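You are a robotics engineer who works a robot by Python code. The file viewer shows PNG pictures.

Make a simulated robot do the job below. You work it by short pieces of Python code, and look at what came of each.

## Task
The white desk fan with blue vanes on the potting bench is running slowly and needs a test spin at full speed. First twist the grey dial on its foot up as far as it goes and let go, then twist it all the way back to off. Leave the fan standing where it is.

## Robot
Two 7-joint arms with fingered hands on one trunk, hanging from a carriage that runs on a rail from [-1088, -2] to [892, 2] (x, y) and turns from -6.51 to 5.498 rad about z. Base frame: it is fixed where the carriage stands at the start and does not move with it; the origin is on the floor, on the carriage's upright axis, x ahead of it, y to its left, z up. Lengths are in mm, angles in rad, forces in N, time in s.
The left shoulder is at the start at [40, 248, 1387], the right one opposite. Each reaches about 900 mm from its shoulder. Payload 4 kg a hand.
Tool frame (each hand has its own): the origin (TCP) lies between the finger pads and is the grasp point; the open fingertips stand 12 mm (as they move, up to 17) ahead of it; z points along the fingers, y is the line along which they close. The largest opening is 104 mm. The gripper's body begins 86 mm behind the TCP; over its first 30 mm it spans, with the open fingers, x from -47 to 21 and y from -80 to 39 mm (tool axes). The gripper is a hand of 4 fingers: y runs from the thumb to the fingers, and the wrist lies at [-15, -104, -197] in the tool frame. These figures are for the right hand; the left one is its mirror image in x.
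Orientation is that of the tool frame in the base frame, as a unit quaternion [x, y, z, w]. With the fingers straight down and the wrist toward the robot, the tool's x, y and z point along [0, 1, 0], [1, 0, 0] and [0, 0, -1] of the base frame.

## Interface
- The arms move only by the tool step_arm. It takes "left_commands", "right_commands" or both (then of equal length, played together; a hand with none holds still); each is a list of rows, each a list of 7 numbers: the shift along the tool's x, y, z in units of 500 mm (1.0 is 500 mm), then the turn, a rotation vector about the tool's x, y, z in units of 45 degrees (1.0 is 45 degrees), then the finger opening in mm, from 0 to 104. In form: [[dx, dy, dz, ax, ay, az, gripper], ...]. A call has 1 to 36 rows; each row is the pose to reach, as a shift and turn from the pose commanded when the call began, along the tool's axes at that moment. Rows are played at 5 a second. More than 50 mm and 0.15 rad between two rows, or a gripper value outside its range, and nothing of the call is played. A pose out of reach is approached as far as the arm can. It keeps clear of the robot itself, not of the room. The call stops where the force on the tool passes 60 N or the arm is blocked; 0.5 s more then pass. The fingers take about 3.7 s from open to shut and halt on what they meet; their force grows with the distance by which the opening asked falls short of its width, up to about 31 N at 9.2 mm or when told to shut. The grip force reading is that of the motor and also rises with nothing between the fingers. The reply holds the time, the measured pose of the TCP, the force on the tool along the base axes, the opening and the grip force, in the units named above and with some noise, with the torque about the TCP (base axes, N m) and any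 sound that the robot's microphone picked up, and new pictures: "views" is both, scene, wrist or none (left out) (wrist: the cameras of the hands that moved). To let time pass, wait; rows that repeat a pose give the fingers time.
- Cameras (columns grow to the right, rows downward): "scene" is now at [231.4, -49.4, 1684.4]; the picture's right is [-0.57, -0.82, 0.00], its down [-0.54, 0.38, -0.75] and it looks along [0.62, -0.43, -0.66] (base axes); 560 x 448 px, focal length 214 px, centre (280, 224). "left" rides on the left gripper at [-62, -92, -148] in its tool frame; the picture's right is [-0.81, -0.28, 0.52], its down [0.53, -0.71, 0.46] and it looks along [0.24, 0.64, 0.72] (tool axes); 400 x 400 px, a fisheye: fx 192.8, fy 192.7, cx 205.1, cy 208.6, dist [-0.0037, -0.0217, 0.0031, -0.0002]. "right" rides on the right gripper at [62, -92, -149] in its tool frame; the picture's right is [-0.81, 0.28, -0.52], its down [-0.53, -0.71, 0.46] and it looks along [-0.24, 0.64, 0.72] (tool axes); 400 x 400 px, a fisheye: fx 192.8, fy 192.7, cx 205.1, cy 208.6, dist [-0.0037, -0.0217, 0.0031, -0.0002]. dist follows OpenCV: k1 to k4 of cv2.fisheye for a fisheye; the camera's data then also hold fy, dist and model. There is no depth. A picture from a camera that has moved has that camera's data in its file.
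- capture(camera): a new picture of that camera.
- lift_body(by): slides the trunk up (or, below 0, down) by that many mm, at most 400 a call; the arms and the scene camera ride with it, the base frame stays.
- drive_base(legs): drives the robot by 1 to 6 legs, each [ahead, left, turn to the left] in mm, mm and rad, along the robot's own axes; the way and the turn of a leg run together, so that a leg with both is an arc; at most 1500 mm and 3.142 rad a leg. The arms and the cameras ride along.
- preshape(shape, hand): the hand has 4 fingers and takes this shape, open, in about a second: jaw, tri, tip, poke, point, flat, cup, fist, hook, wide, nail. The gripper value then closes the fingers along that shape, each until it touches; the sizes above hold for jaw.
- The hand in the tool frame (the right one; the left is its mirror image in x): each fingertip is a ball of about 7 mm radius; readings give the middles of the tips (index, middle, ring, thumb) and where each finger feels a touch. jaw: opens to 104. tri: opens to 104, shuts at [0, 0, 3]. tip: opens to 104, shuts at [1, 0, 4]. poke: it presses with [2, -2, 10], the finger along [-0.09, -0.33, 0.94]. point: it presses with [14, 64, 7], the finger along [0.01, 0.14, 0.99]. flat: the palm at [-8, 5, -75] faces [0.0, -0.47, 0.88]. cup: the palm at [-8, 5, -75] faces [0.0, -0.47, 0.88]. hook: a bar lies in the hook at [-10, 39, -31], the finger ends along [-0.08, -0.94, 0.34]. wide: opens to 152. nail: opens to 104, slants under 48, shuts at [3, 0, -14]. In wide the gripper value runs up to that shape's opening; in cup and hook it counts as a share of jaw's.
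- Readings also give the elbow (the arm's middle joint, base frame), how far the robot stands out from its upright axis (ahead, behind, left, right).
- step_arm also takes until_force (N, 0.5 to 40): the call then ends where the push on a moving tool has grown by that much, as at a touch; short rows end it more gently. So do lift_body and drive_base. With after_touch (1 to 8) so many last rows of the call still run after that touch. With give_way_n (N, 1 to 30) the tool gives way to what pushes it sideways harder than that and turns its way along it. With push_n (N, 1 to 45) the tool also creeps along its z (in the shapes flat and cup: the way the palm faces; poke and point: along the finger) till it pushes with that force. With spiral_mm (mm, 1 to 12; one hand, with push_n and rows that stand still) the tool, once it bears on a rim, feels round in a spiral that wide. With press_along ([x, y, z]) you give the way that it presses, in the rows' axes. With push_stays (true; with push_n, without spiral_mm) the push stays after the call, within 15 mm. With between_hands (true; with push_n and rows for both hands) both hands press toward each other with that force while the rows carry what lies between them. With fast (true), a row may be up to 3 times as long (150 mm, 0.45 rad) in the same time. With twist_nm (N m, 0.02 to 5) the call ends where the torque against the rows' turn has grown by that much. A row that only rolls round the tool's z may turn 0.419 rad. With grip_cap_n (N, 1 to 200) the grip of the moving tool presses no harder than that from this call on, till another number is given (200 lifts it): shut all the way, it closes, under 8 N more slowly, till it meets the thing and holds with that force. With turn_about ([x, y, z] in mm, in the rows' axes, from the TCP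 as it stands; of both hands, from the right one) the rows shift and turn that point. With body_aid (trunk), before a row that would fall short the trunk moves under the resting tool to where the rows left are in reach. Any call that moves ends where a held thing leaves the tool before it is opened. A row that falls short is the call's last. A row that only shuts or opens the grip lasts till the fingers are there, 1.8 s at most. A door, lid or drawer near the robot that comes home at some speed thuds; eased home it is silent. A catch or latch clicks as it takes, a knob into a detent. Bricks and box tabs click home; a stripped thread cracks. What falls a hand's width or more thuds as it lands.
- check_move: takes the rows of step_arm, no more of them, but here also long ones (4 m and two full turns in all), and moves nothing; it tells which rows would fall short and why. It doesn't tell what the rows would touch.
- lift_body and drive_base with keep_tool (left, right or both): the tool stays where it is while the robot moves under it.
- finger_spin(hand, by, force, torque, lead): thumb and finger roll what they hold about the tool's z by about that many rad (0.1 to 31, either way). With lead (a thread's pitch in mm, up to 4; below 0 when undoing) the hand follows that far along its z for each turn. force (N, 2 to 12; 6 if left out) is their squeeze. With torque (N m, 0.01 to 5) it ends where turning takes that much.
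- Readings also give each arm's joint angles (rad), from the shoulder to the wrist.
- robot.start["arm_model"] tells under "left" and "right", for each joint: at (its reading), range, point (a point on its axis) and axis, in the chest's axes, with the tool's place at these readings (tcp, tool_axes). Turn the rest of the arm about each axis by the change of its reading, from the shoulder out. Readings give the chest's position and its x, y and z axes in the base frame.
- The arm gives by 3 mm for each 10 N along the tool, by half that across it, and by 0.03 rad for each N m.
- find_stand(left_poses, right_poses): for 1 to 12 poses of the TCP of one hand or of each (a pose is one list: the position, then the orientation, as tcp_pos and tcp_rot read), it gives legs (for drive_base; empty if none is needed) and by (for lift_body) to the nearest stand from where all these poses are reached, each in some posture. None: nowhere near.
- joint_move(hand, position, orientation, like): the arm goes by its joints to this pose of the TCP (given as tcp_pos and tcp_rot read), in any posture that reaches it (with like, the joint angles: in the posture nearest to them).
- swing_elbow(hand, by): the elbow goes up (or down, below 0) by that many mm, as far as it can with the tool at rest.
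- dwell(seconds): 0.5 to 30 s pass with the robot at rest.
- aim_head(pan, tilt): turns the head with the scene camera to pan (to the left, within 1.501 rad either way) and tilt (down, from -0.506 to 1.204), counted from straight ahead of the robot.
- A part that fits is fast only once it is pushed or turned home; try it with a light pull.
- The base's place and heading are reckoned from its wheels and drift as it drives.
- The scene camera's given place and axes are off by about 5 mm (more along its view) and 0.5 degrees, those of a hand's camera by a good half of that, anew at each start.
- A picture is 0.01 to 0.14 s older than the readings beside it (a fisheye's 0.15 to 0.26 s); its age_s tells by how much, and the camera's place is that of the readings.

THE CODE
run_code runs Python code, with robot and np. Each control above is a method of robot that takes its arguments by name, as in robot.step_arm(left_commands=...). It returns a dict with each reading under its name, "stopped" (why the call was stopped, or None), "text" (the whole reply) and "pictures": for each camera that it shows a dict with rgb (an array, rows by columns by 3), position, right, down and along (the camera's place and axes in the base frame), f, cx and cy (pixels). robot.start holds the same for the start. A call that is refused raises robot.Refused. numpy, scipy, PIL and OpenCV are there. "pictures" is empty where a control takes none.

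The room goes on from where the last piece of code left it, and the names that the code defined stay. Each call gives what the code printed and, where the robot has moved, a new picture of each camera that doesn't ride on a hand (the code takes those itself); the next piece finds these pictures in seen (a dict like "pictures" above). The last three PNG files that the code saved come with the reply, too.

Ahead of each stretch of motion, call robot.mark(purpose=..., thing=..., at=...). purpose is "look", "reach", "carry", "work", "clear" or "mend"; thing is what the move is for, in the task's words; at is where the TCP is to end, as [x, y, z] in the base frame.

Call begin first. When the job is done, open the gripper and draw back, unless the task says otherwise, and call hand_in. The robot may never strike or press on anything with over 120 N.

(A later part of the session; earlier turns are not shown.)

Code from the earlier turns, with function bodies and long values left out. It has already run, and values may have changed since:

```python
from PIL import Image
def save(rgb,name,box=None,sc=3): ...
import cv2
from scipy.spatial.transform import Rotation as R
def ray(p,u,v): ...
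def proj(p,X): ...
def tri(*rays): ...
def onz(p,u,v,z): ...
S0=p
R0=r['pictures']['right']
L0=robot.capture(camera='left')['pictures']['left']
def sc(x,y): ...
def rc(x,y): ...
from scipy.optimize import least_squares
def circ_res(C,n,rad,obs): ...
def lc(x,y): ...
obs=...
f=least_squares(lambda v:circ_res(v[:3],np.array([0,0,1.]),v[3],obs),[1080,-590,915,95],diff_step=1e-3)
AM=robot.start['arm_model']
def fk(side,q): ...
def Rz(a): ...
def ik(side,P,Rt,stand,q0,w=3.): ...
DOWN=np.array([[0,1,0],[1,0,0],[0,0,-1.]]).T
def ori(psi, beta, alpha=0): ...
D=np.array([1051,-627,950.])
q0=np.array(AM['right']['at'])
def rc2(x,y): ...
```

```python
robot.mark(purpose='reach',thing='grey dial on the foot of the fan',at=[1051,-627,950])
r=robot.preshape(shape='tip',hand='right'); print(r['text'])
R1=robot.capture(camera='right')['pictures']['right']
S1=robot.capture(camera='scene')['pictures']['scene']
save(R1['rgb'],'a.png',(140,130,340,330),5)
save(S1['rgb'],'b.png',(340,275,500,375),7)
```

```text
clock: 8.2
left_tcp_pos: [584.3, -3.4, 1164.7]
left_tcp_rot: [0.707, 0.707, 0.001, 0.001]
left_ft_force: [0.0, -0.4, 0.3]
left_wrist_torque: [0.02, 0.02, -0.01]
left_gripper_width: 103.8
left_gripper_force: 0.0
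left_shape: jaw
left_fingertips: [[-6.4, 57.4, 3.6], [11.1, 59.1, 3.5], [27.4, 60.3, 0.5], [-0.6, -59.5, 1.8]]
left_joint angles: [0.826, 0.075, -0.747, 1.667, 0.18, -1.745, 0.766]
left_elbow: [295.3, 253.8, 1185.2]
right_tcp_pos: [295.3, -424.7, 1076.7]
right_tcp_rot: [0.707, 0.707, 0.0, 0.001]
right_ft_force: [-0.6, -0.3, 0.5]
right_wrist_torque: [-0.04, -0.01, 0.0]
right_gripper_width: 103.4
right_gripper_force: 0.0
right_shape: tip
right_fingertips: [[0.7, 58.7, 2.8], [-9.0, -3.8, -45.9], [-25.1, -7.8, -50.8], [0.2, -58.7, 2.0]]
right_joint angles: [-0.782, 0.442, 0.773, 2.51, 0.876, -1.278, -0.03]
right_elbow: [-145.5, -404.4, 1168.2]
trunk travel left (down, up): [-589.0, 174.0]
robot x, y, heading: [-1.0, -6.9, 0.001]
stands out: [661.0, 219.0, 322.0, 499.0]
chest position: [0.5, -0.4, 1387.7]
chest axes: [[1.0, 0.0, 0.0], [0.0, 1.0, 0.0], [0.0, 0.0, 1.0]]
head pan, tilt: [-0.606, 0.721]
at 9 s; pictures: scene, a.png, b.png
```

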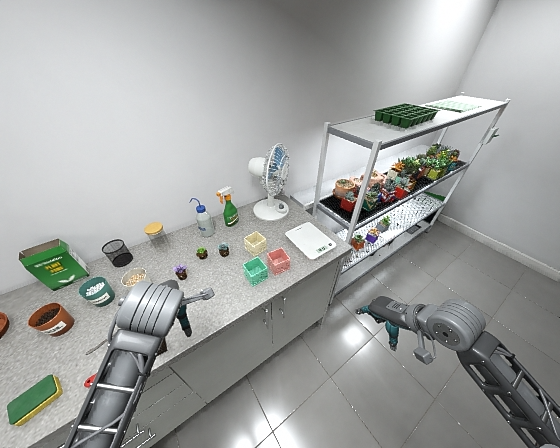

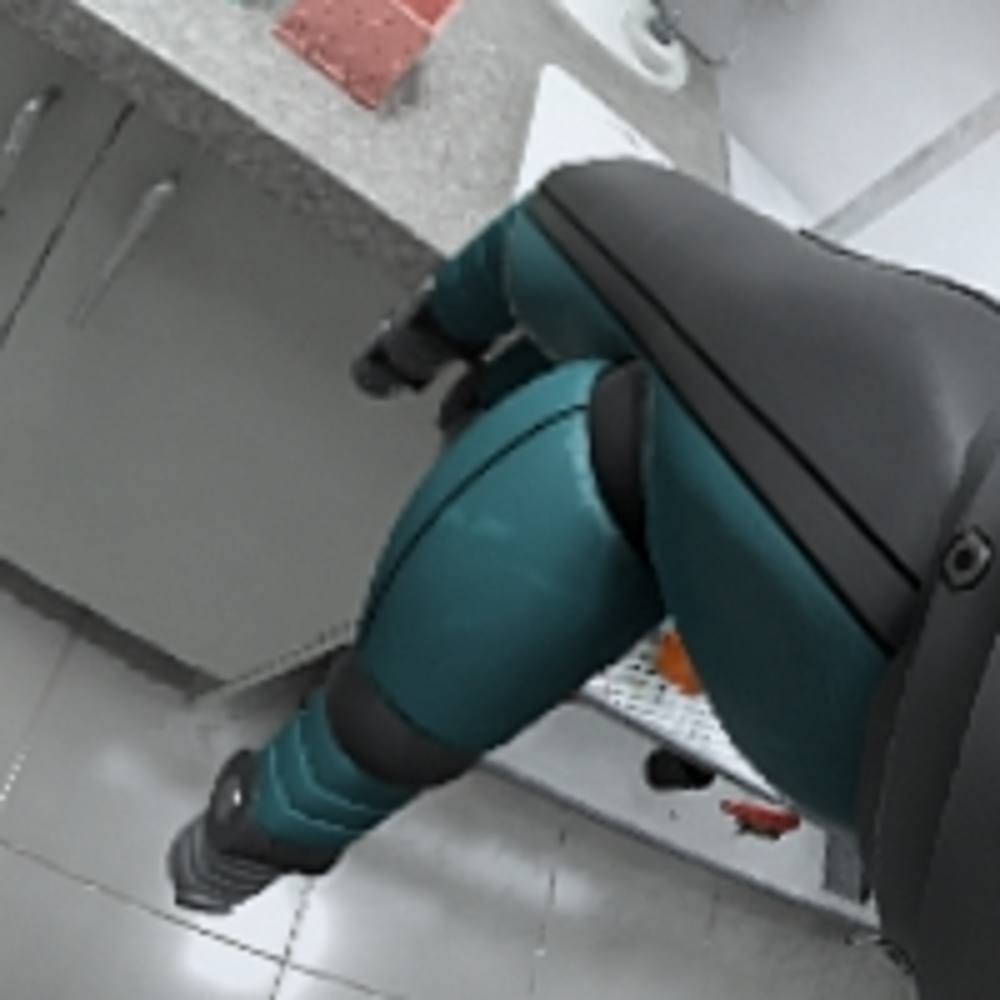

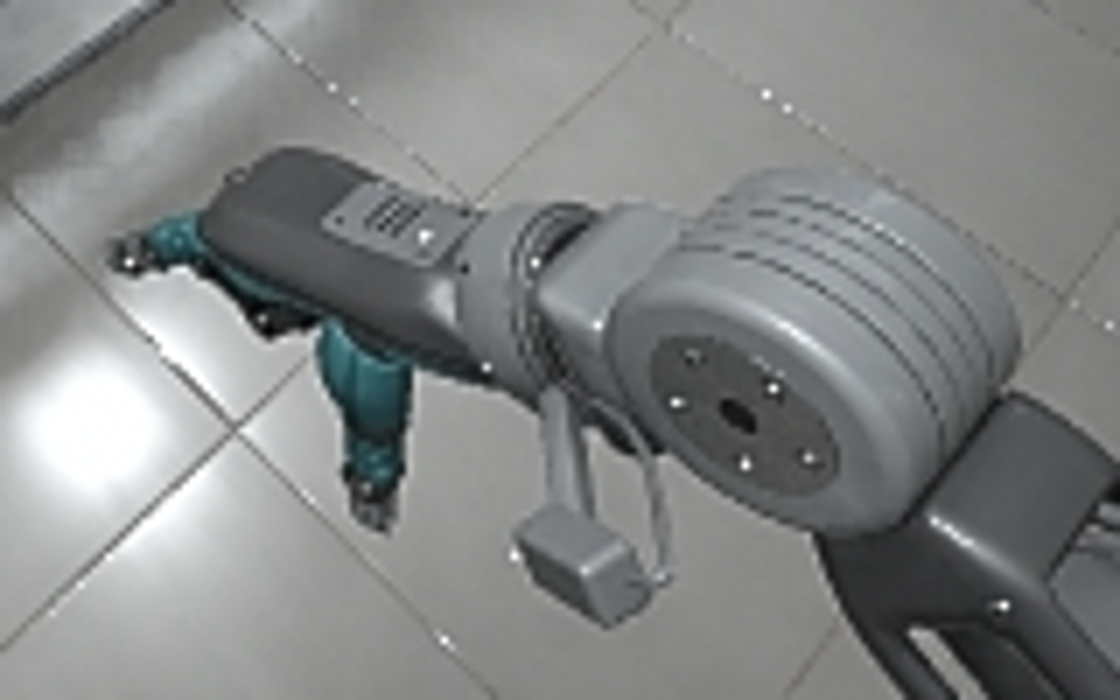

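```python
last=r
def pose(side,rr=None):
    rr=rr or last
    return np.array(rr[side+'_tcp_pos'],float),R.from_quat(rr[side+'_tcp_rot']).as_matrix()
def torows(P0,R0_,path):
    return [list(R0_.T@(np.array(P)-P0)/500)+list(R.from_matrix(R0_.T@Rm).as_rotvec()/(np.pi/4))+[float(g)] for P,Rm,g in path]
def ease(n):
    t=np.arange(1,n+1)/n; return 0.5*t+0.5*(1-np.cos(np.pi*t))/2
def line(P0,R0_,g0,P1,R1_,g1,n):
    rv=R.from_matrix(R0_.T@R1_).as_rotvec()
    return [(P0+(np.array(P1)-P0)*s,R0_@R.from_rotvec(rv*s).as_matrix(),g0+(g1-g0)*s) for s in ease(n)]
def show(rr,side='right'):
    print('\n'.join(l for l in rr['text'].split('\n') if not l.startswith('left_' if side=='right' else 'right_')))
Pl,Rl=pose('left');Pr,Rr=pose('right')
XS=720
PRE=np.array([925,-655,1020.])
n=13
lrows=torows(Pl,Rl,line(Pl,Rl,104,[330,200,1175],Rl,104,n))
rrows=torows(Pr,Rr,line(Pr,Rr,104,PRE-[XS,0,0],ori(-40,50),58,n))
print(robot.check_move(left_commands=lrows,right_commands=rrows)['text'])
def camat(P,Rm):
    c=dict(R0); Pq,Rq=pose('right',robot.start)
    for k in('right','down','along'): c[k]=Rm@Rq.T@R0[k]
    c['position']=P+Rm@Rq.T@(R0['position']-Pq); return c
for PP in ([925,-655,1020],[925,-700,1020],[950,-680,1000]):
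    c=camat(np.array(PP),ori(-40,50)); print(c['position'],proj(c,D),proj(c,PP))
```

```text
left hand would fall short: row 10, 11, 12, 13 (row 10: joint 4 at its end (1 is at the shoulder); short by 29.0 mm and 0.0 rad; the last pose is in reach with the trunk moved by -250.0 mm; with body_aid the robot looks for a place from which the rows are in reach)
left fingertips at the last pose, as now bent (base frame): [[389.0, 195.0, 1174.0], [390.0, 212.0, 1173.0], [391.0, 229.0, 1177.0], [272.0, 201.0, 1175.0]]
right fingertips at the last pose, as now bent (base frame): [[251.0, -691.0, 1017.0], [176.0, -684.0, 1042.0], [163.0, -695.0, 1035.0], [161.0, -615.0, 1017.0]]
[ 806.34782255 -651.57905318 1161.41675258] [173.83957415 224.356212  ] [204.48887433 243.12001861]
[ 806.34782255 -696.57905318 1161.41675258] [150.65319651 236.55992079] [204.48887433 243.12001861]
[ 831.34782255 -676.57905318 1141.41675258] [158.41605219 233.37826253] [204.48887433 243.12001861]
at 12 s; pictures: scene
```

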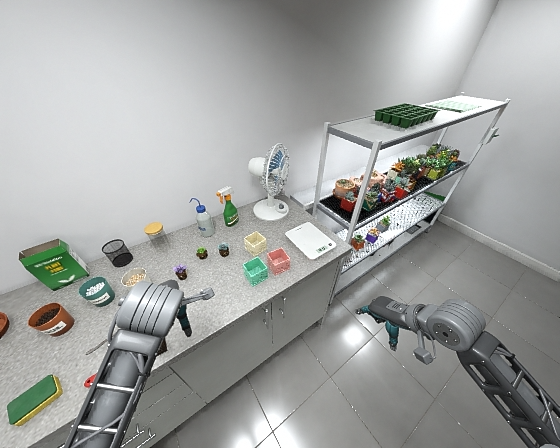

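```python
XS=710
PRE=np.array([940,-685,1010.])
lrows=torows(Pl,Rl,line(Pl,Rl,104,[335,-10,1165],Rz(-0.5)@Rl,104,n))
rrows=torows(Pr,Rr,line(Pr,Rr,104,PRE-[XS,0,0],ori(-40,50),58,n))
t=robot.check_move(left_commands=lrows,right_commands=rrows)['text']; print(t)
if 'short' not in t:
    robot.mark(purpose='reach',thing='grey dial on the foot of the fan',at=list(PRE-[XS,0,0]))
    last=robot.step_arm(left_commands=lrows,right_commands=rrows,views='wrist'); print(last['text'])
    R2=last['pictures']['right']; save(R2['rgb'],'a.png',None,2); save(last['pictures']['left']['rgb'],'b.png',None,2)
```

```text
every row is in reach
left fingertips at the last pose, as now bent (base frame): [[384.0, -42.0, 1164.0], [393.0, -28.0, 1163.0], [402.0, -14.0, 1167.0], [284.0, 19.0, 1165.0]]
right fingertips at the last pose, as now bent (base frame): [[276.0, -721.0, 1007.0], [201.0, -714.0, 1032.0], [188.0, -725.0, 1025.0], [186.0, -645.0, 1007.0]]
clock: 17.2
left_tcp_pos: [335.1, -10.3, 1165.6]
left_tcp_rot: [0.859, 0.512, -0.001, 0.003]
left_ft_force: [0.8, -0.2, 0.9]
left_wrist_torque: [0.02, 0.05, 0.01]
left_gripper_width: 103.7
left_gripper_force: 0.1
left_shape: jaw
left_fingertips: [[-6.4, 57.4, 3.6], [11.1, 59.1, 3.5], [27.4, 60.3, 0.5], [-0.6, -59.5, 1.8]]
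left_joint angles: [0.66, 0.351, -0.995, 2.456, 0.421, -1.897, 0.84]
left_elbow: [249.3, 335.0, 1148.3]
right_tcp_pos: [232.1, -684.6, 1008.4]
right_tcp_rot: [0.821, 0.382, 0.385, -0.18]
right_ft_force: [0.3, -0.6, 0.3]
right_wrist_torque: [0.01, -0.02, -0.01]
right_gripper_width: 53.5
right_gripper_force: 0.1
right_shape: tip
right_fingertips: [[0.3, 33.5, 3.6], [-8.7, -4.6, -46.6], [-25.3, -6.9, -54.5], [-1.2, -34.8, 3.1]]
right_joint angles: [-0.531, 0.457, 1.182, 1.389, 1.66, -1.272, -0.253]
right_elbow: [-90.9, -415.6, 1144.4]
left joints allow a turn about the tool's z of: [4.189, -0.175]
right joints allow a turn about the tool's z of: [2.793, -1.222]
trunk travel left (down, up): [-589.0, 174.0]
robot x, y, heading: [-1.0, -6.9, 0.001]
stands out: [413.0, 172.0, 416.0, 790.0]
chest position: [-1.2, 0.1, 1386.7]
chest axes: [[1.0, 0.0, 0.0], [0.0, 1.0, 0.0001], [0.0, -0.0001, 1.0]]
head pan, tilt: [-0.606, 0.721]
at 18 s; pictures: scene, a.png, b.png
```

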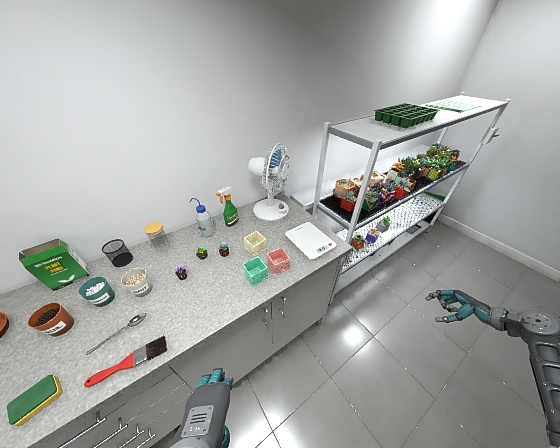

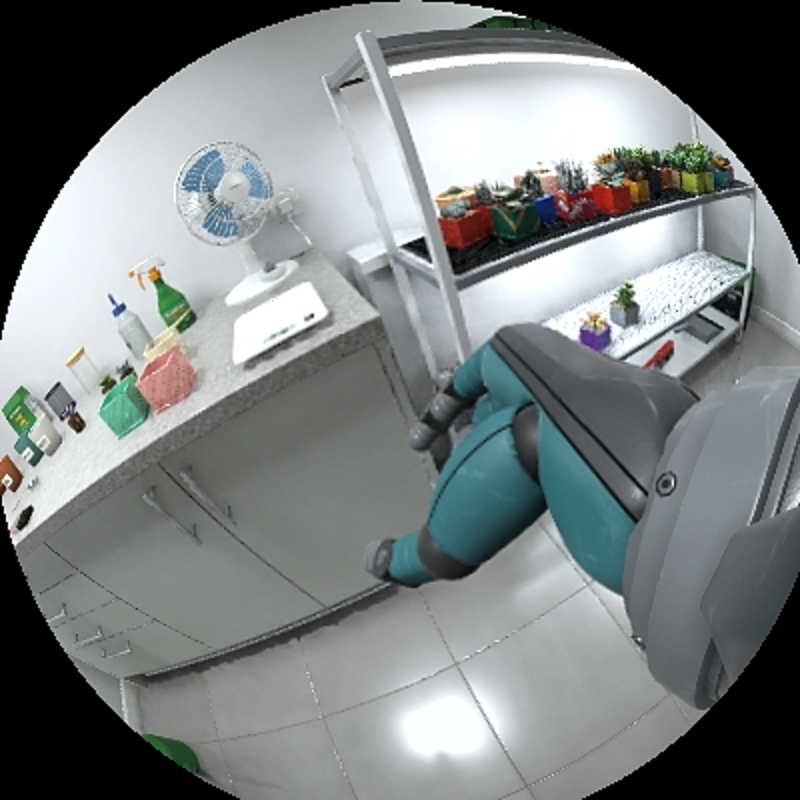

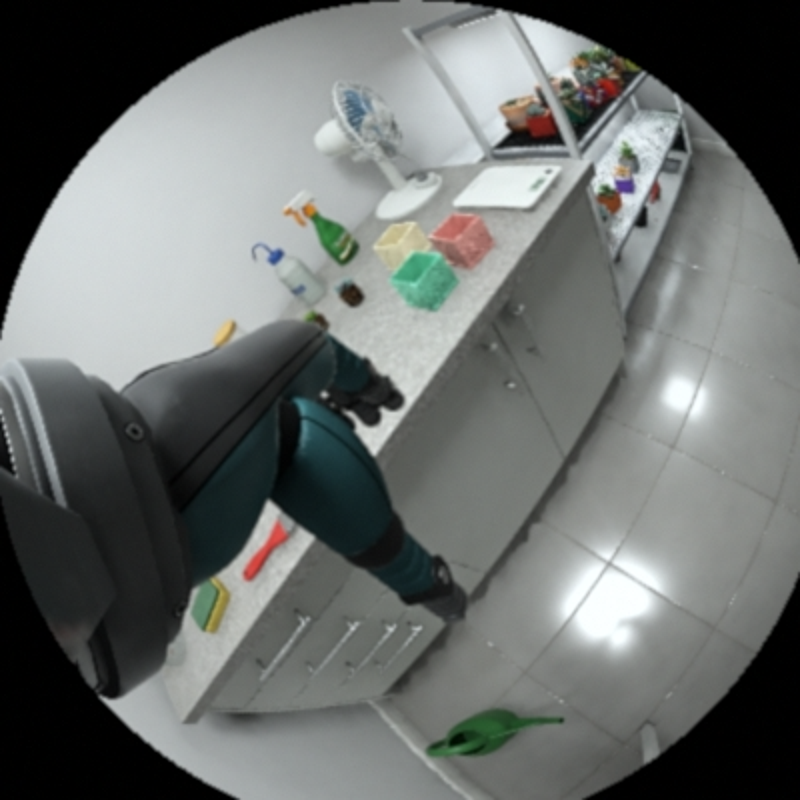

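```python
robot.mark(purpose='reach',thing='grey dial on the foot of the fan',at=list(PRE))
last=robot.drive_base(legs=[[XS,0,0]]); print(last['text'])
robot.mark(purpose='look',thing='grey dial on the foot of the fan',at=last['right_tcp_pos'])
last=robot.aim_head(pan=-1.15,tilt=0.85)
S3=last['pictures']['scene']; print(S3['position'])
R3=robot.capture(camera='right')['pictures']['right']
L3=robot.capture(camera='left')['pictures']['left']
save(R3['rgb'],'a.png',None,2.5); save(S3['rgb'],'b.png',None,2); save(L3['rgb'],'c.png',None,2)
```

```text
clock: 22.4
left_tcp_pos: [1040.0, -7.4, 1166.1]
left_tcp_rot: [0.859, 0.512, -0.001, 0.003]
left_ft_force: [-0.2, -1.0, 0.7]
left_wrist_torque: [-0.01, 0.0, 0.0]
left_gripper_width: 103.7
left_gripper_force: 0.1
left_shape: jaw
left_fingertips: [[-6.4, 57.4, 3.6], [11.1, 59.1, 3.5], [27.4, 60.3, 0.5], [-0.6, -59.5, 1.8]]
left_joint angles: [0.66, 0.351, -0.993, 2.454, 0.422, -1.897, 0.84]
left_elbow: [954.7, 336.2, 1147.3]
right_tcp_pos: [936.7, -682.0, 1007.5]
right_tcp_rot: [0.821, 0.382, 0.384, -0.181]
right_ft_force: [0.5, 0.0, 0.8]
right_wrist_torque: [-0.01, 0.04, -0.01]
right_gripper_width: 57.4
right_gripper_force: 0.1
right_shape: tip
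right_fingertips: [[0.5, 36.2, 4.3], [-8.7, -4.6, -46.6], [-25.3, -6.9, -54.5], [0.2, -37.5, 3.0]]
right_joint angles: [-0.532, 0.456, 1.182, 1.393, 1.658, -1.271, -0.253]
right_elbow: [612.8, -415.4, 1140.3]
trunk travel left (down, up): [-589.0, 174.0]
robot x, y, heading: [707.7, 1.4, 0.003]
stands out: [413.0, 173.0, 416.0, 790.0]
chest position: [706.0, 1.6, 1386.0]
chest axes: [[1.0, 0.0001, 0.0], [-0.0001, 1.0, 0.0001], [0.0, -0.0001, 1.0]]
head pan, tilt: [-0.606, 0.721]
[ 898.7  -71.5 1673. ]
at 26 s; pictures: scene, a.png, b.png, c.png
```

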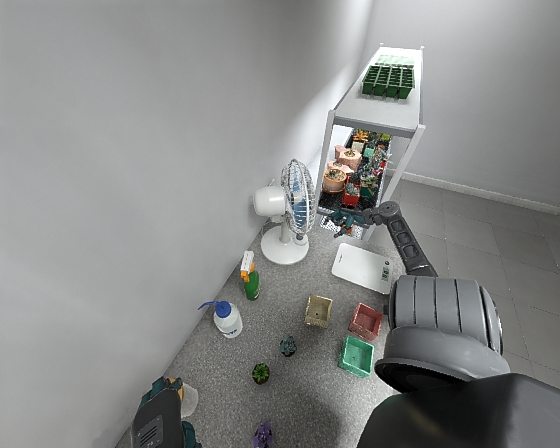

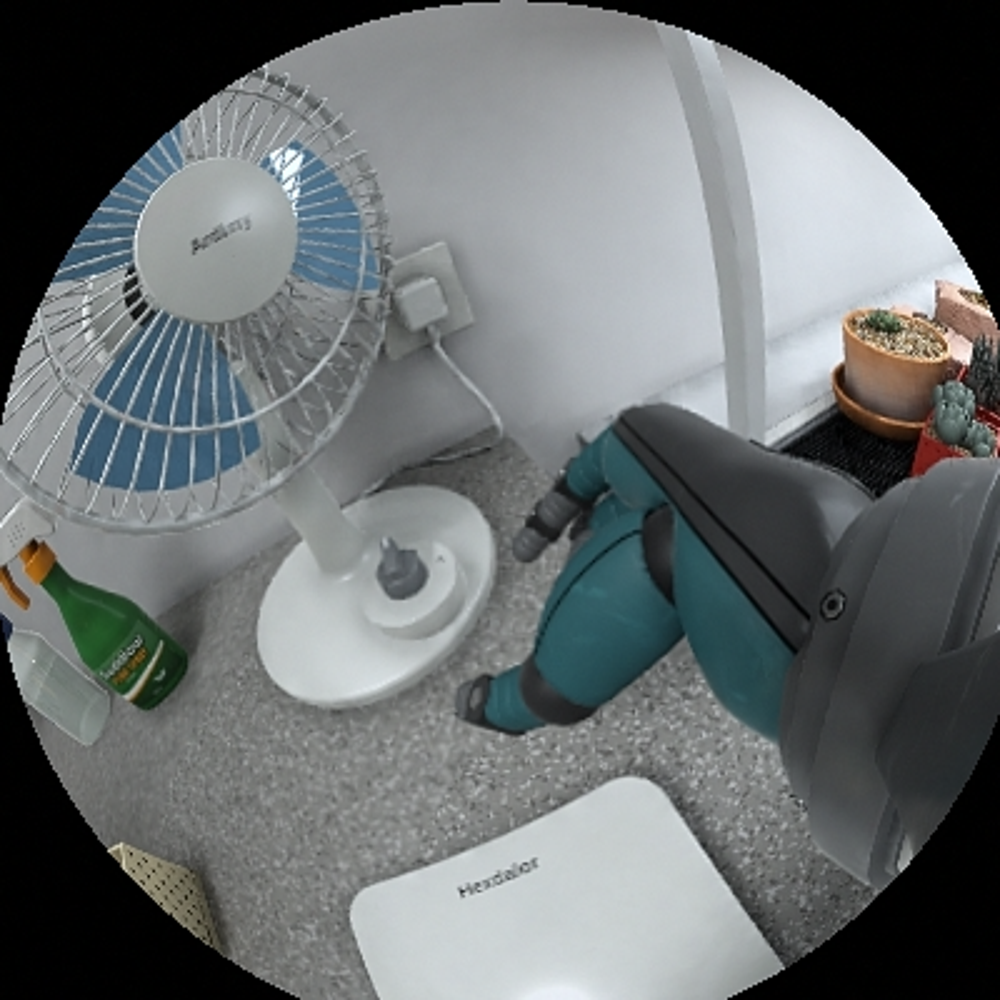

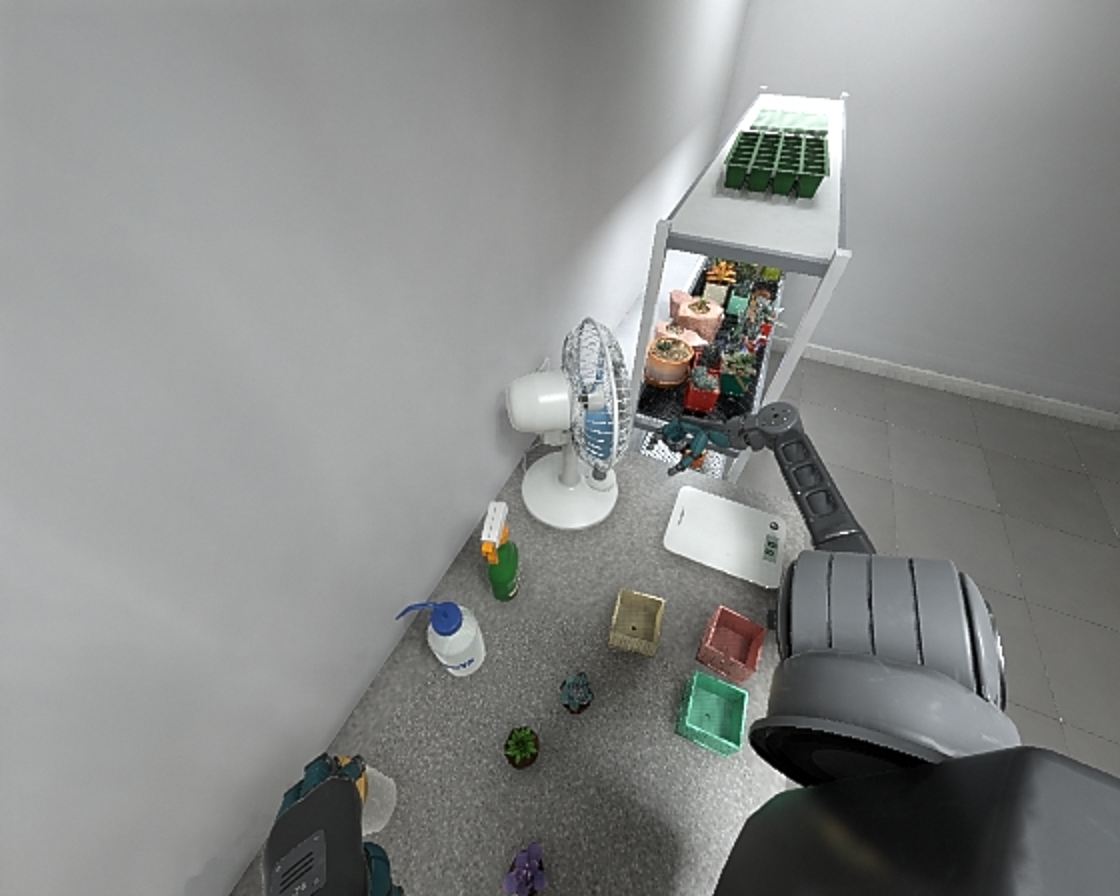

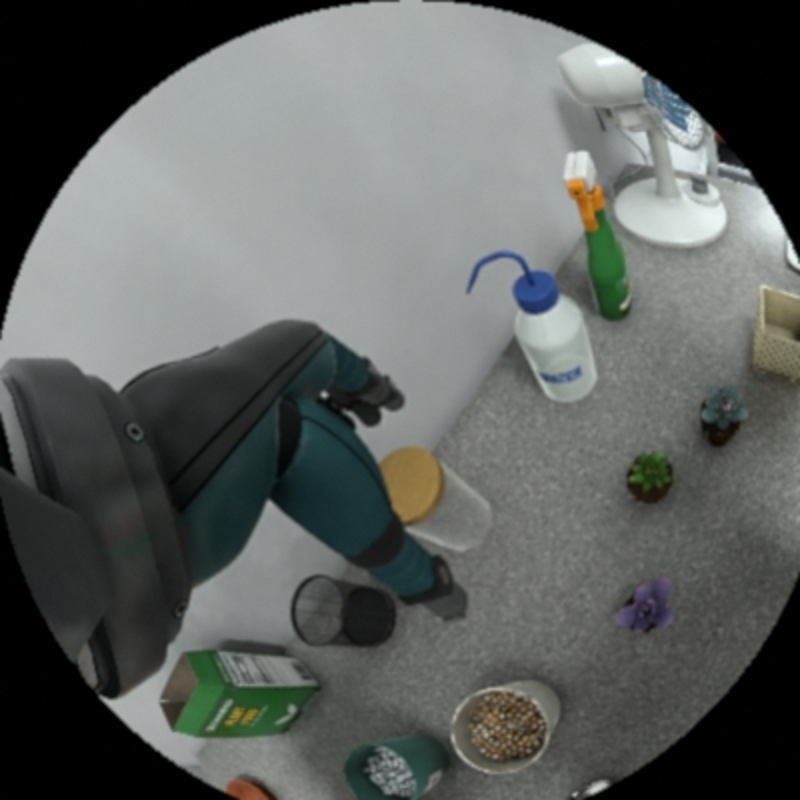

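```python
def avg(cam,n=6):
    ps=[robot.capture(camera=cam)['pictures'][cam] for _ in range(n)]
    c=dict(ps[0]); c['all']=[q['rgb'] for q in ps]
    c['rgb']=np.mean(c['all'],axis=0).round().astype(np.uint8)
    for k in('position','right','down','along'): c[k]=np.mean([q[k] for q in ps],axis=0)
    return c
R3=avg('right',8); L3=avg('left',4); S3=avg('scene',4)
save(R3['rgb'],'a.png',(135,200,195,260),16)
save(L3['rgb'],'b.png',(300,50,380,130),12)
save(S3['rgb'],'c.png',(245,150,365,270),8)
print(R3['position'])
```

```text
[ 817.8 -680.  1151.3]
at 35 s; pictures: a.png, b.png, c.png
```

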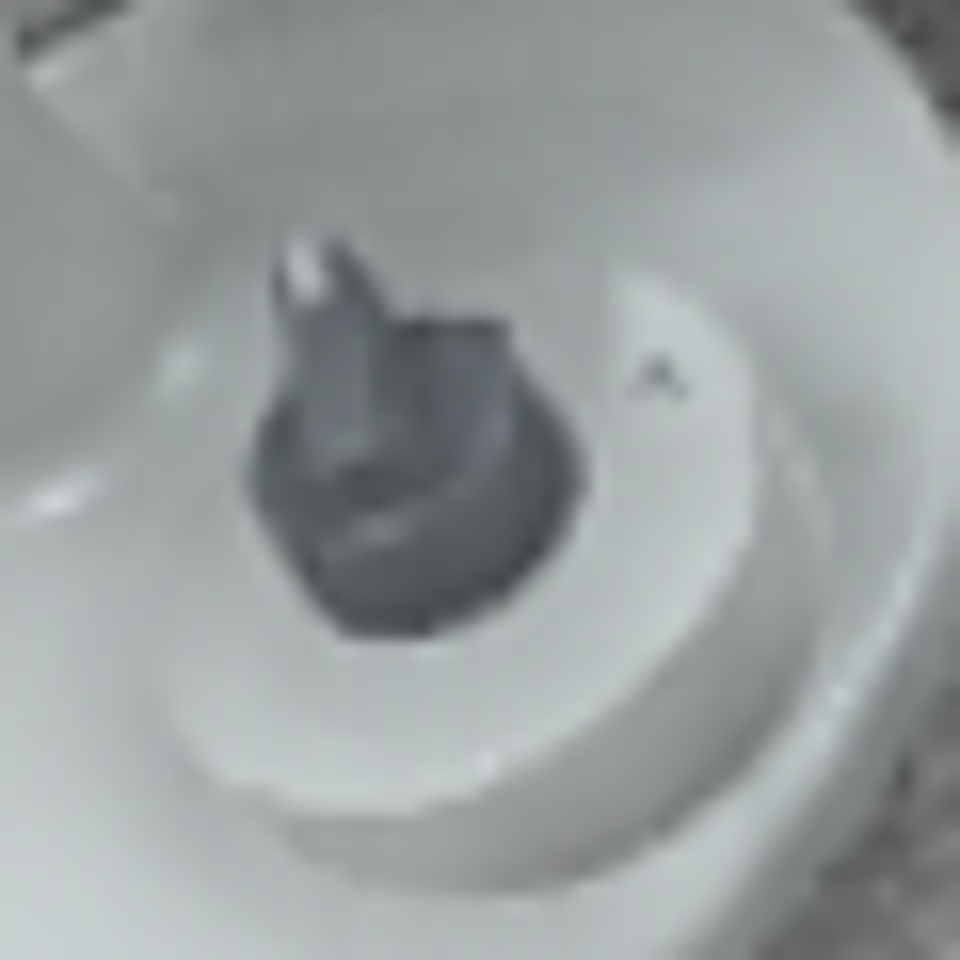

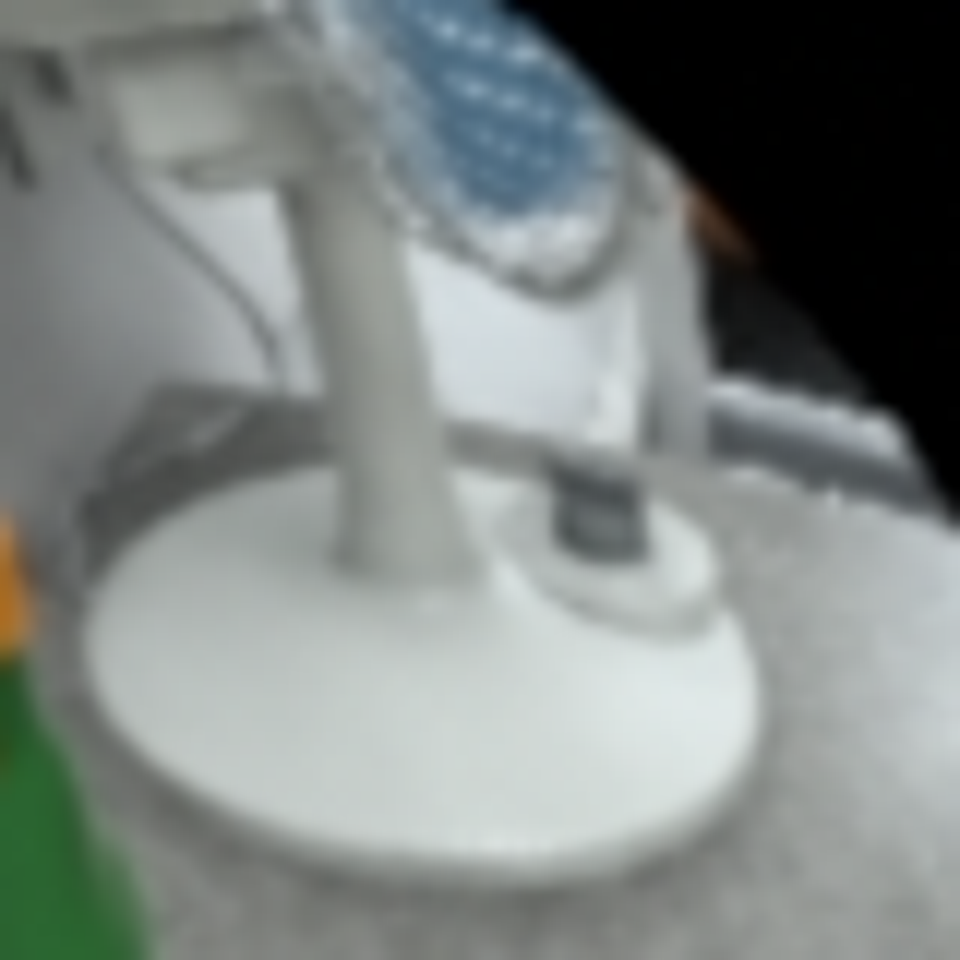

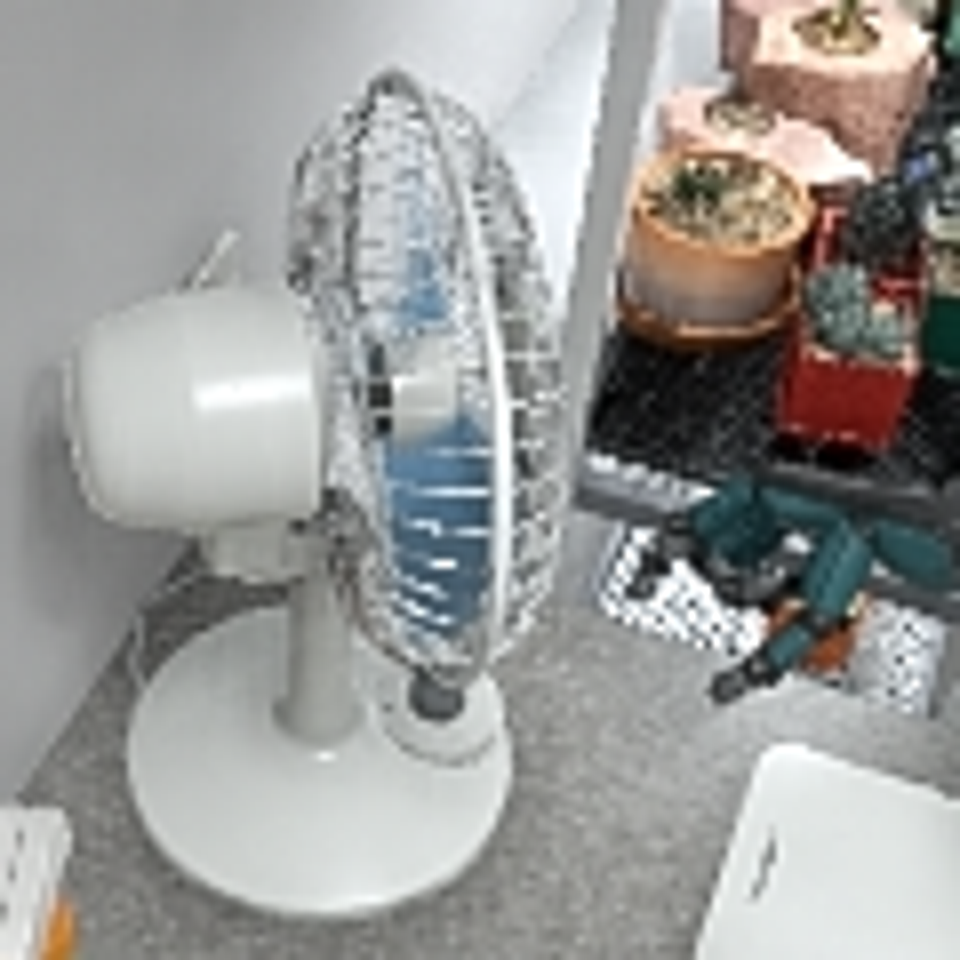

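```python
def r3(x,y): return (135+x/16-.5,200+y/16-.5)
def l3(x,y): return (300+x/12-.5,50+y/12-.5)
def s3(x,y): return (245+x/8-.5,150+y/8-.5)
print('cyl centre',tri(ray(R3,*r3(415,478)),ray(L3,*l3(603,530)),ray(S3,*s3(437,697))))
print('thumb check',proj(S3,pose('right')[0]+pose('right')[1]@[0.2,-37.5,3]),s3(727,688),proj(S3,pose('right')[0]+pose('right')[1]@[0.5,36.2,4.3]),s3(640,585))
print('tips in hand cam',proj(R3,pose('right')[0]+pose('right')[1]@[0.2,-37.5,3]),proj(R3,pose('right')[0]+pose('right')[1]@[0.5,36.2,4.3]))
obs=[(R3,[r3(*q) for q in [(640,268),(720,330),(755,430),(745,540),(680,650),(560,740),(400,812),(290,810),(200,760),(160,680)]]),(L3,[l3(*q) for q in [(718,570),(690,520),(660,608),(590,600),(530,570)]]),(S3,[s3(*q) for q in [(503,715),(490,745),(450,757),(400,745),(378,705)]])]
f=least_squares(lambda v:circ_res(v[:3],np.array([0,0,1.]),v[3],obs),[1051,-627,940,32],diff_step=5e-4)
print('boss',f.x.round(2),f.fun.round(1))
def topview(pic,C,z,half=45,sc=10):
    g=(np.arange(2*half*sc)-half*sc)/sc
    X=C[0]-g[:,None]+0*g[None,:];Y=C[1]-g[None,:]+0*g[:,None]
    q=proj(pic,np.stack([X.ravel(),Y.ravel(),np.full(X.size,z)],1)).astype(np.float32)
    return cv2.remap(pic['rgb'],q[:,0].reshape(X.shape),q[:,1].reshape(X.shape),cv2.INTER_CUBIC)
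tv=topview(R3,f.x,f.x[2]); Image.fromarray(np.clip((tv.astype(float)-100)*2.4,0,255).astype(np.uint8)).save('a.png')
Image.fromarray(np.vstack([np.hstack([a[20:220,:200] for a in R3['all'][:4]]),np.hstack([a[20:220,:200] for a in R3['all'][4:]])])).save('b.png')
save(R3['rgb'],'c.png',(130,180,260,310),8)
```

```text
cyl centre (array([1054.9, -629.8,  949.6]), [3.5, 5.6, 7.8])
thumb check [337.34912828 233.22523711] (335.375, 235.5) [326.65457003 221.11770595] (324.5, 222.625)
tips in hand cam [190.22900666 279.82086375] [210.78203346 218.24685072]
boss [1053.18 -633.07  944.93   35.54] [0.5 0.3 0.6 0.2 0.4 0.3 0.1 0.1 0.6 0.9 0.1 0.8 0.8 1.2 1.5 0.4 1.7 2.2
 2.5 1.1]
at 35 s; pictures: a.png, b.png, c.png
```

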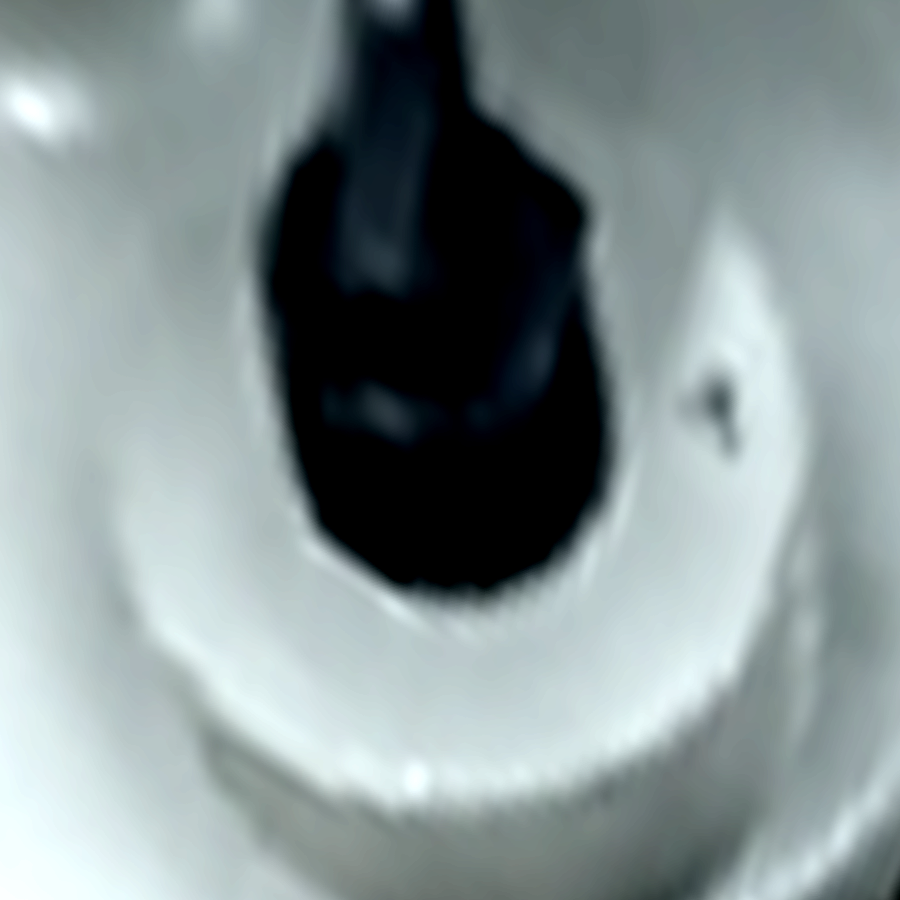

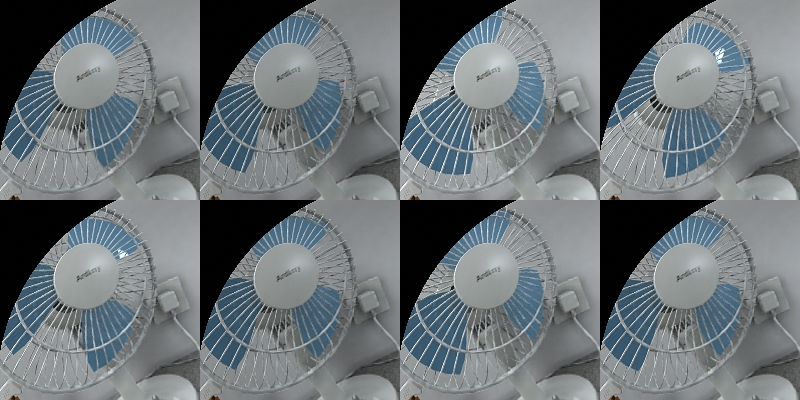

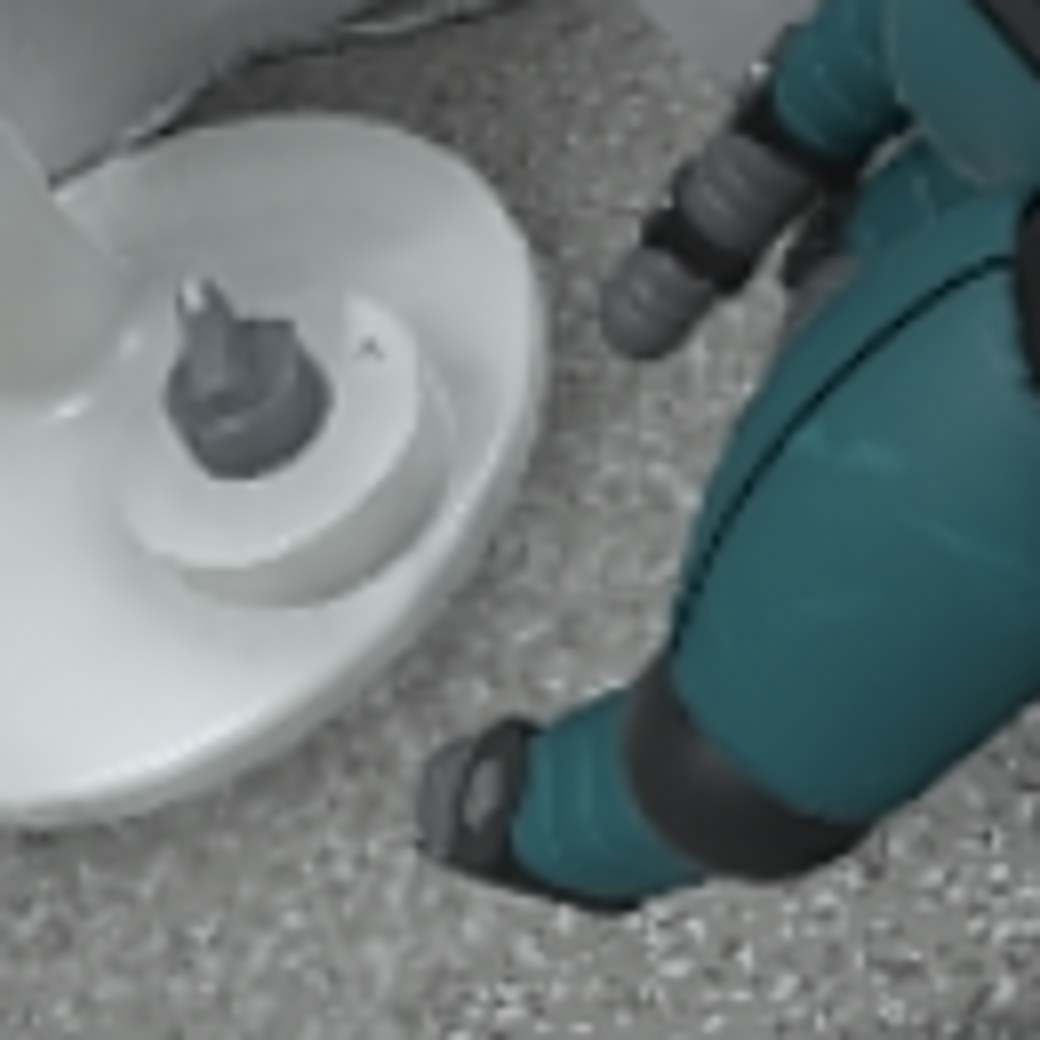

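```python
a=onz(S3,*s3(388,708),943)-onz(S3,*s3(439,707),943); print('dot',a,np.degrees(np.arctan2(a[1],a[0])))
def rf(x,y): return (x/2.5-.5,y/2.5-.5)
obs=[(R3,[rf(*q) for q in [(262,68),(330,115),(375,185),(390,280),(378,360),(335,440),(270,500),(200,530),(120,533),(50,505),(5,465)]]),(S3,[np.array(s3(*q))+[2,-1.7] for q in [(395,72),(440,120),(480,240),(502,400),(503,560),(485,660)]])]
f=least_squares(lambda v:circ_res(v[:3],np.array([np.cos(v[3])*np.cos(v[4]),np.sin(v[3])*np.cos(v[4]),np.sin(v[4])]),v[5],obs),[1070,-615,1170,3.7,0.01,128],x_scale=[10,10,10,.1,.1,10],diff_step=1e-3)
print('cage',f.x.round(2),np.degrees(f.x[3:5]),f.fun.round(1))
obs=[(R3,[rf(*q) for q in [(258,635),(275,580),(300,545),(370,495),(420,486),(470,502),(492,550),(470,600),(400,670),(330,700),(280,685)]]),(L3,[l3(*q) for q in [(85,640),(140,550),(300,470),(758,700),(700,800),(520,860),(300,830),(150,750)]])]
f=least_squares(lambda v:circ_res(v[:3],np.array([0,0,1.]),v[3],obs),[1100,-590,918,100],diff_step=1e-3)
print('foot',f.x.round(2),f.fun.round(1))
print('hub',tri(ray(R3,*rf(220,235)),ray(R2,233/2-.5,187/2-.5),ray(R0,*rc(703,380))))
print('dial R2/R3',tri(ray(R3,*r3(400,460)),ray(R2,268/2-.5,268/2-.5)),tri(ray(R3,*r3(400,460)),ray(R0,*rc(422,607))))
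for z in (935,940,945): print(z,onz(R3,*r3(452,520),z), 'ridge',onz(R3,*r3(335,450),z+24),onz(R3,*r3(305,245),z+24))
```

```text
dot [24.7 11.9  0. ] 25.723901146532267
cage [ 1.07396e+03 -6.20440e+02  1.17065e+03  3.75000e+00 -3.00000e-02
  1.32990e+02] [214.92127066  -1.53382226] [1.8 0.5 0.5 0.8 0.3 0.2 0.4 0.4 0.1 0.6 0.3 0.1 0.6 0.3 0.3 0.2 0.2]
foot [1105.8  -595.79  925.32  103.49] [0.2 0.8 0.5 0.4 0.2 0.1 1.5 1.1 1.6 1.  0.5 0.3 0.2 0.6 0.  0.  0.5 0.
 0.3]
hub (array([1046.4, -644.4, 1178.1]), [2.2, 8.8, 6.8])
dial R2/R3 (array([1036.7, -638. ,  968.6]), [1.4, 1.4]) (array([1059.4, -632.8,  949. ]), [1.0, 1.0])
935 [1064.5 -632.1  935. ] ridge [1054.7 -628.3  959. ] [1088.  -631.5  959. ]
940 [1058.8 -633.2  940. ] ridge [1048.6 -629.6  964. ] [1080.9 -632.7  964. ]
945 [1053.1 -634.3  945. ] ridge [1042.4 -631.   969. ] [1073.9 -634.   969. ]
at 35 s; pictures: none, as the robot has not moved
```

```python
D=np.array([1055,-633,953.]); BETA=53
def lean(psi): return np.array([np.sin(np.radians(psi)),-np.cos(np.radians(psi)),0])
CC=np.array([1074,-620,1171.]); CN=np.array([np.cos(3.75),np.sin(3.75),0])
HP={'knuckle':([24,55,-70],0),'back':([22,39,-86],0),'back2':([21,30,-116],0),'side':([24,-30,-110],0),'cam':([64,-98,-155],24),'wrist':([-15,-104,-197],70)}
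def clear(P,Rm):
    prof=np.array([(r_,48*np.sqrt(max(0,1-(r_/134)**2.6))) for r_ in np.linspace(0,134,200)]); out={}
    for k,(q,rad) in HP.items():
        v=P+Rm@np.array(q)-CC; a=abs(v@CN); rr=np.sqrt(v@v-a*a)
        out[k]=round(float(np.min(np.hypot(prof[:,0]-rr,prof[:,1]-a))-rad))
    return out
for ps in (15,0,-30,-60,-85,-100): print(ps,clear(D,ori(ps,BETA)))
PSI=0
P1=D+42*lean(PSI)+[0,0,20]
Pr,Rr=pose('right')
path=line(Pr,Rr,58,P1,ori(PSI,BETA),54,12)
print([min(clear(a,b).values()) for a,b,_ in path])
print(robot.check_move(right_commands=torows(Pr,Rr,path+[(D,ori(ps,BETA),54) for ps in range(PSI,-101,-10)]))['text'])
```

```text
15 {'knuckle': 35, 'back': 29, 'back2': 28, 'side': 57, 'cam': 78, 'wrist': 86}
0 {'knuckle': 36, 'back': 34, 'back2': 39, 'side': 66, 'cam': 84, 'wrist': 101}
-30 {'knuckle': 47, 'back': 51, 'back2': 63, 'side': 75, 'cam': 77, 'wrist': 110}
-60 {'knuckle': 63, 'back': 66, 'back2': 78, 'side': 69, 'cam': 47, 'wrist': 88}
-85 {'knuckle': 73, 'back': 71, 'back2': 79, 'side': 54, 'cam': 12, 'wrist': 55}
-100 {'knuckle': 76, 'back': 71, 'back2': 75, 'side': 43, 'cam': -6, 'wrist': 36}
[126, 118, 108, 97, 85, 74, 63, 54, 48, 43, 41, 41]
right hand would fall short: row 10, 11, 12 (row 10: the arm is stretched; short by 3.0 mm and 0.017 rad; another posture of the arm reaches the last pose; with body_aid the robot looks for a place from which the rows are in reach)
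right fingertips at the last pose, as now bent (base frame): [[1051.0, -669.0, 951.0], [1013.0, -621.0, 974.0], [998.0, -616.0, 966.0], [1063.0, -597.0, 951.0]]
at 37 s; pictures: scene
```

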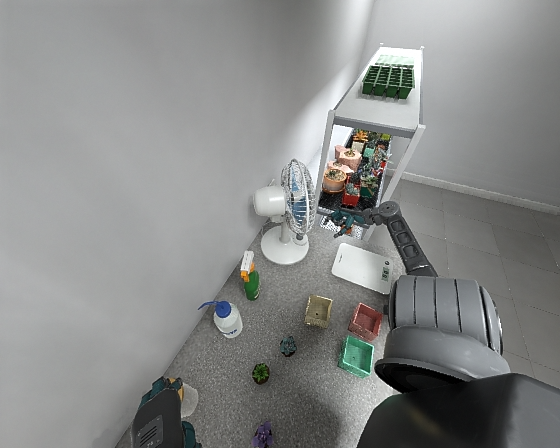

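```python
PSI=-10
P1=D+32*lean(PSI)+[0,0,22]
path=line(Pr,Rr,58,P1,ori(PSI,BETA),54,11)
print([min(clear(a,b).values()) for a,b,_ in path])
print([((a+b@[0,35,4])-D).round() for a,b,_ in path[-6:]])
rows=torows(Pr,Rr,path)
t=robot.check_move(right_commands=rows)['text'];print(t)
if 'short' not in t:
    robot.mark(purpose='reach',thing='grey dial on the foot of the fan',at=list(P1))
    last=robot.step_arm(right_commands=rows); show(last)
    R4=avg('right',5); L4=avg('left',3); S4=avg('scene',2)
    save(R4['rgb'],'a.png',None,2.5)
    c=proj(R4,D).round().astype(int); print(c); B4=(c[0]-45,c[1]-45,c[0]+55,c[1]+55); print(B4)
    save(R4['rgb'],'b.png',B4,10); save(L4['rgb'],'c.png',(320,55,390,125),14)
```

```text
[126, 117, 106, 95, 83, 71, 60, 52, 46, 42, 39]
[array([-22., -50.,  34.]), array([ -8., -46.,  30.]), array([  4., -42.,  27.]), array([ 15., -39.,  24.]), array([ 23., -36.,  21.]), array([ 29., -34.,  20.])]
every row is in reach
right fingertips at the last pose, as now bent (base frame): [[1085.0, -668.0, 972.0], [1038.0, -706.0, 996.0], [1032.0, -721.0, 988.0], [1013.0, -656.0, 973.0]]
clock: 42.0
right_tcp_pos: [1047.4, -662.9, 974.3]
right_tcp_rot: [0.687, 0.574, 0.341, -0.288]
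right_ft_force: [-0.4, 0.2, -0.3]
right_wrist_torque: [0.03, -0.03, -0.03]
right_gripper_width: 54.8
right_gripper_force: 0.0
right_shape: tip
right_fingertips: [[0.0, 34.1, 3.7], [-8.7, -4.6, -46.6], [-25.3, -6.9, -54.5], [-0.3, -35.8, 3.1]]
right_joint angles: [0.028, 0.859, 0.686, 0.62, 1.67, -1.581, -0.709]
right_elbow: [774.6, -507.7, 1190.3]
right joints allow a turn about the tool's z of: [2.269, -0.175]
trunk travel left (down, up): [-589.0, 174.0]
robot x, y, heading: [708.0, 1.4, 0.003]
stands out: [413.0, 94.0, 416.0, 865.0]
chest position: [706.1, 1.6, 1386.0]
chest axes: [[1.0, 0.0, -0.0002], [0.0, 1.0, 0.0001], [0.0002, -0.0001, 1.0]]
head pan, tilt: [-1.148, 0.848]
[185 254]
(np.int64(140), np.int64(209), np.int64(240), np.int64(309))
at 47 s; pictures: scene, a.png, b.png, c.png
```

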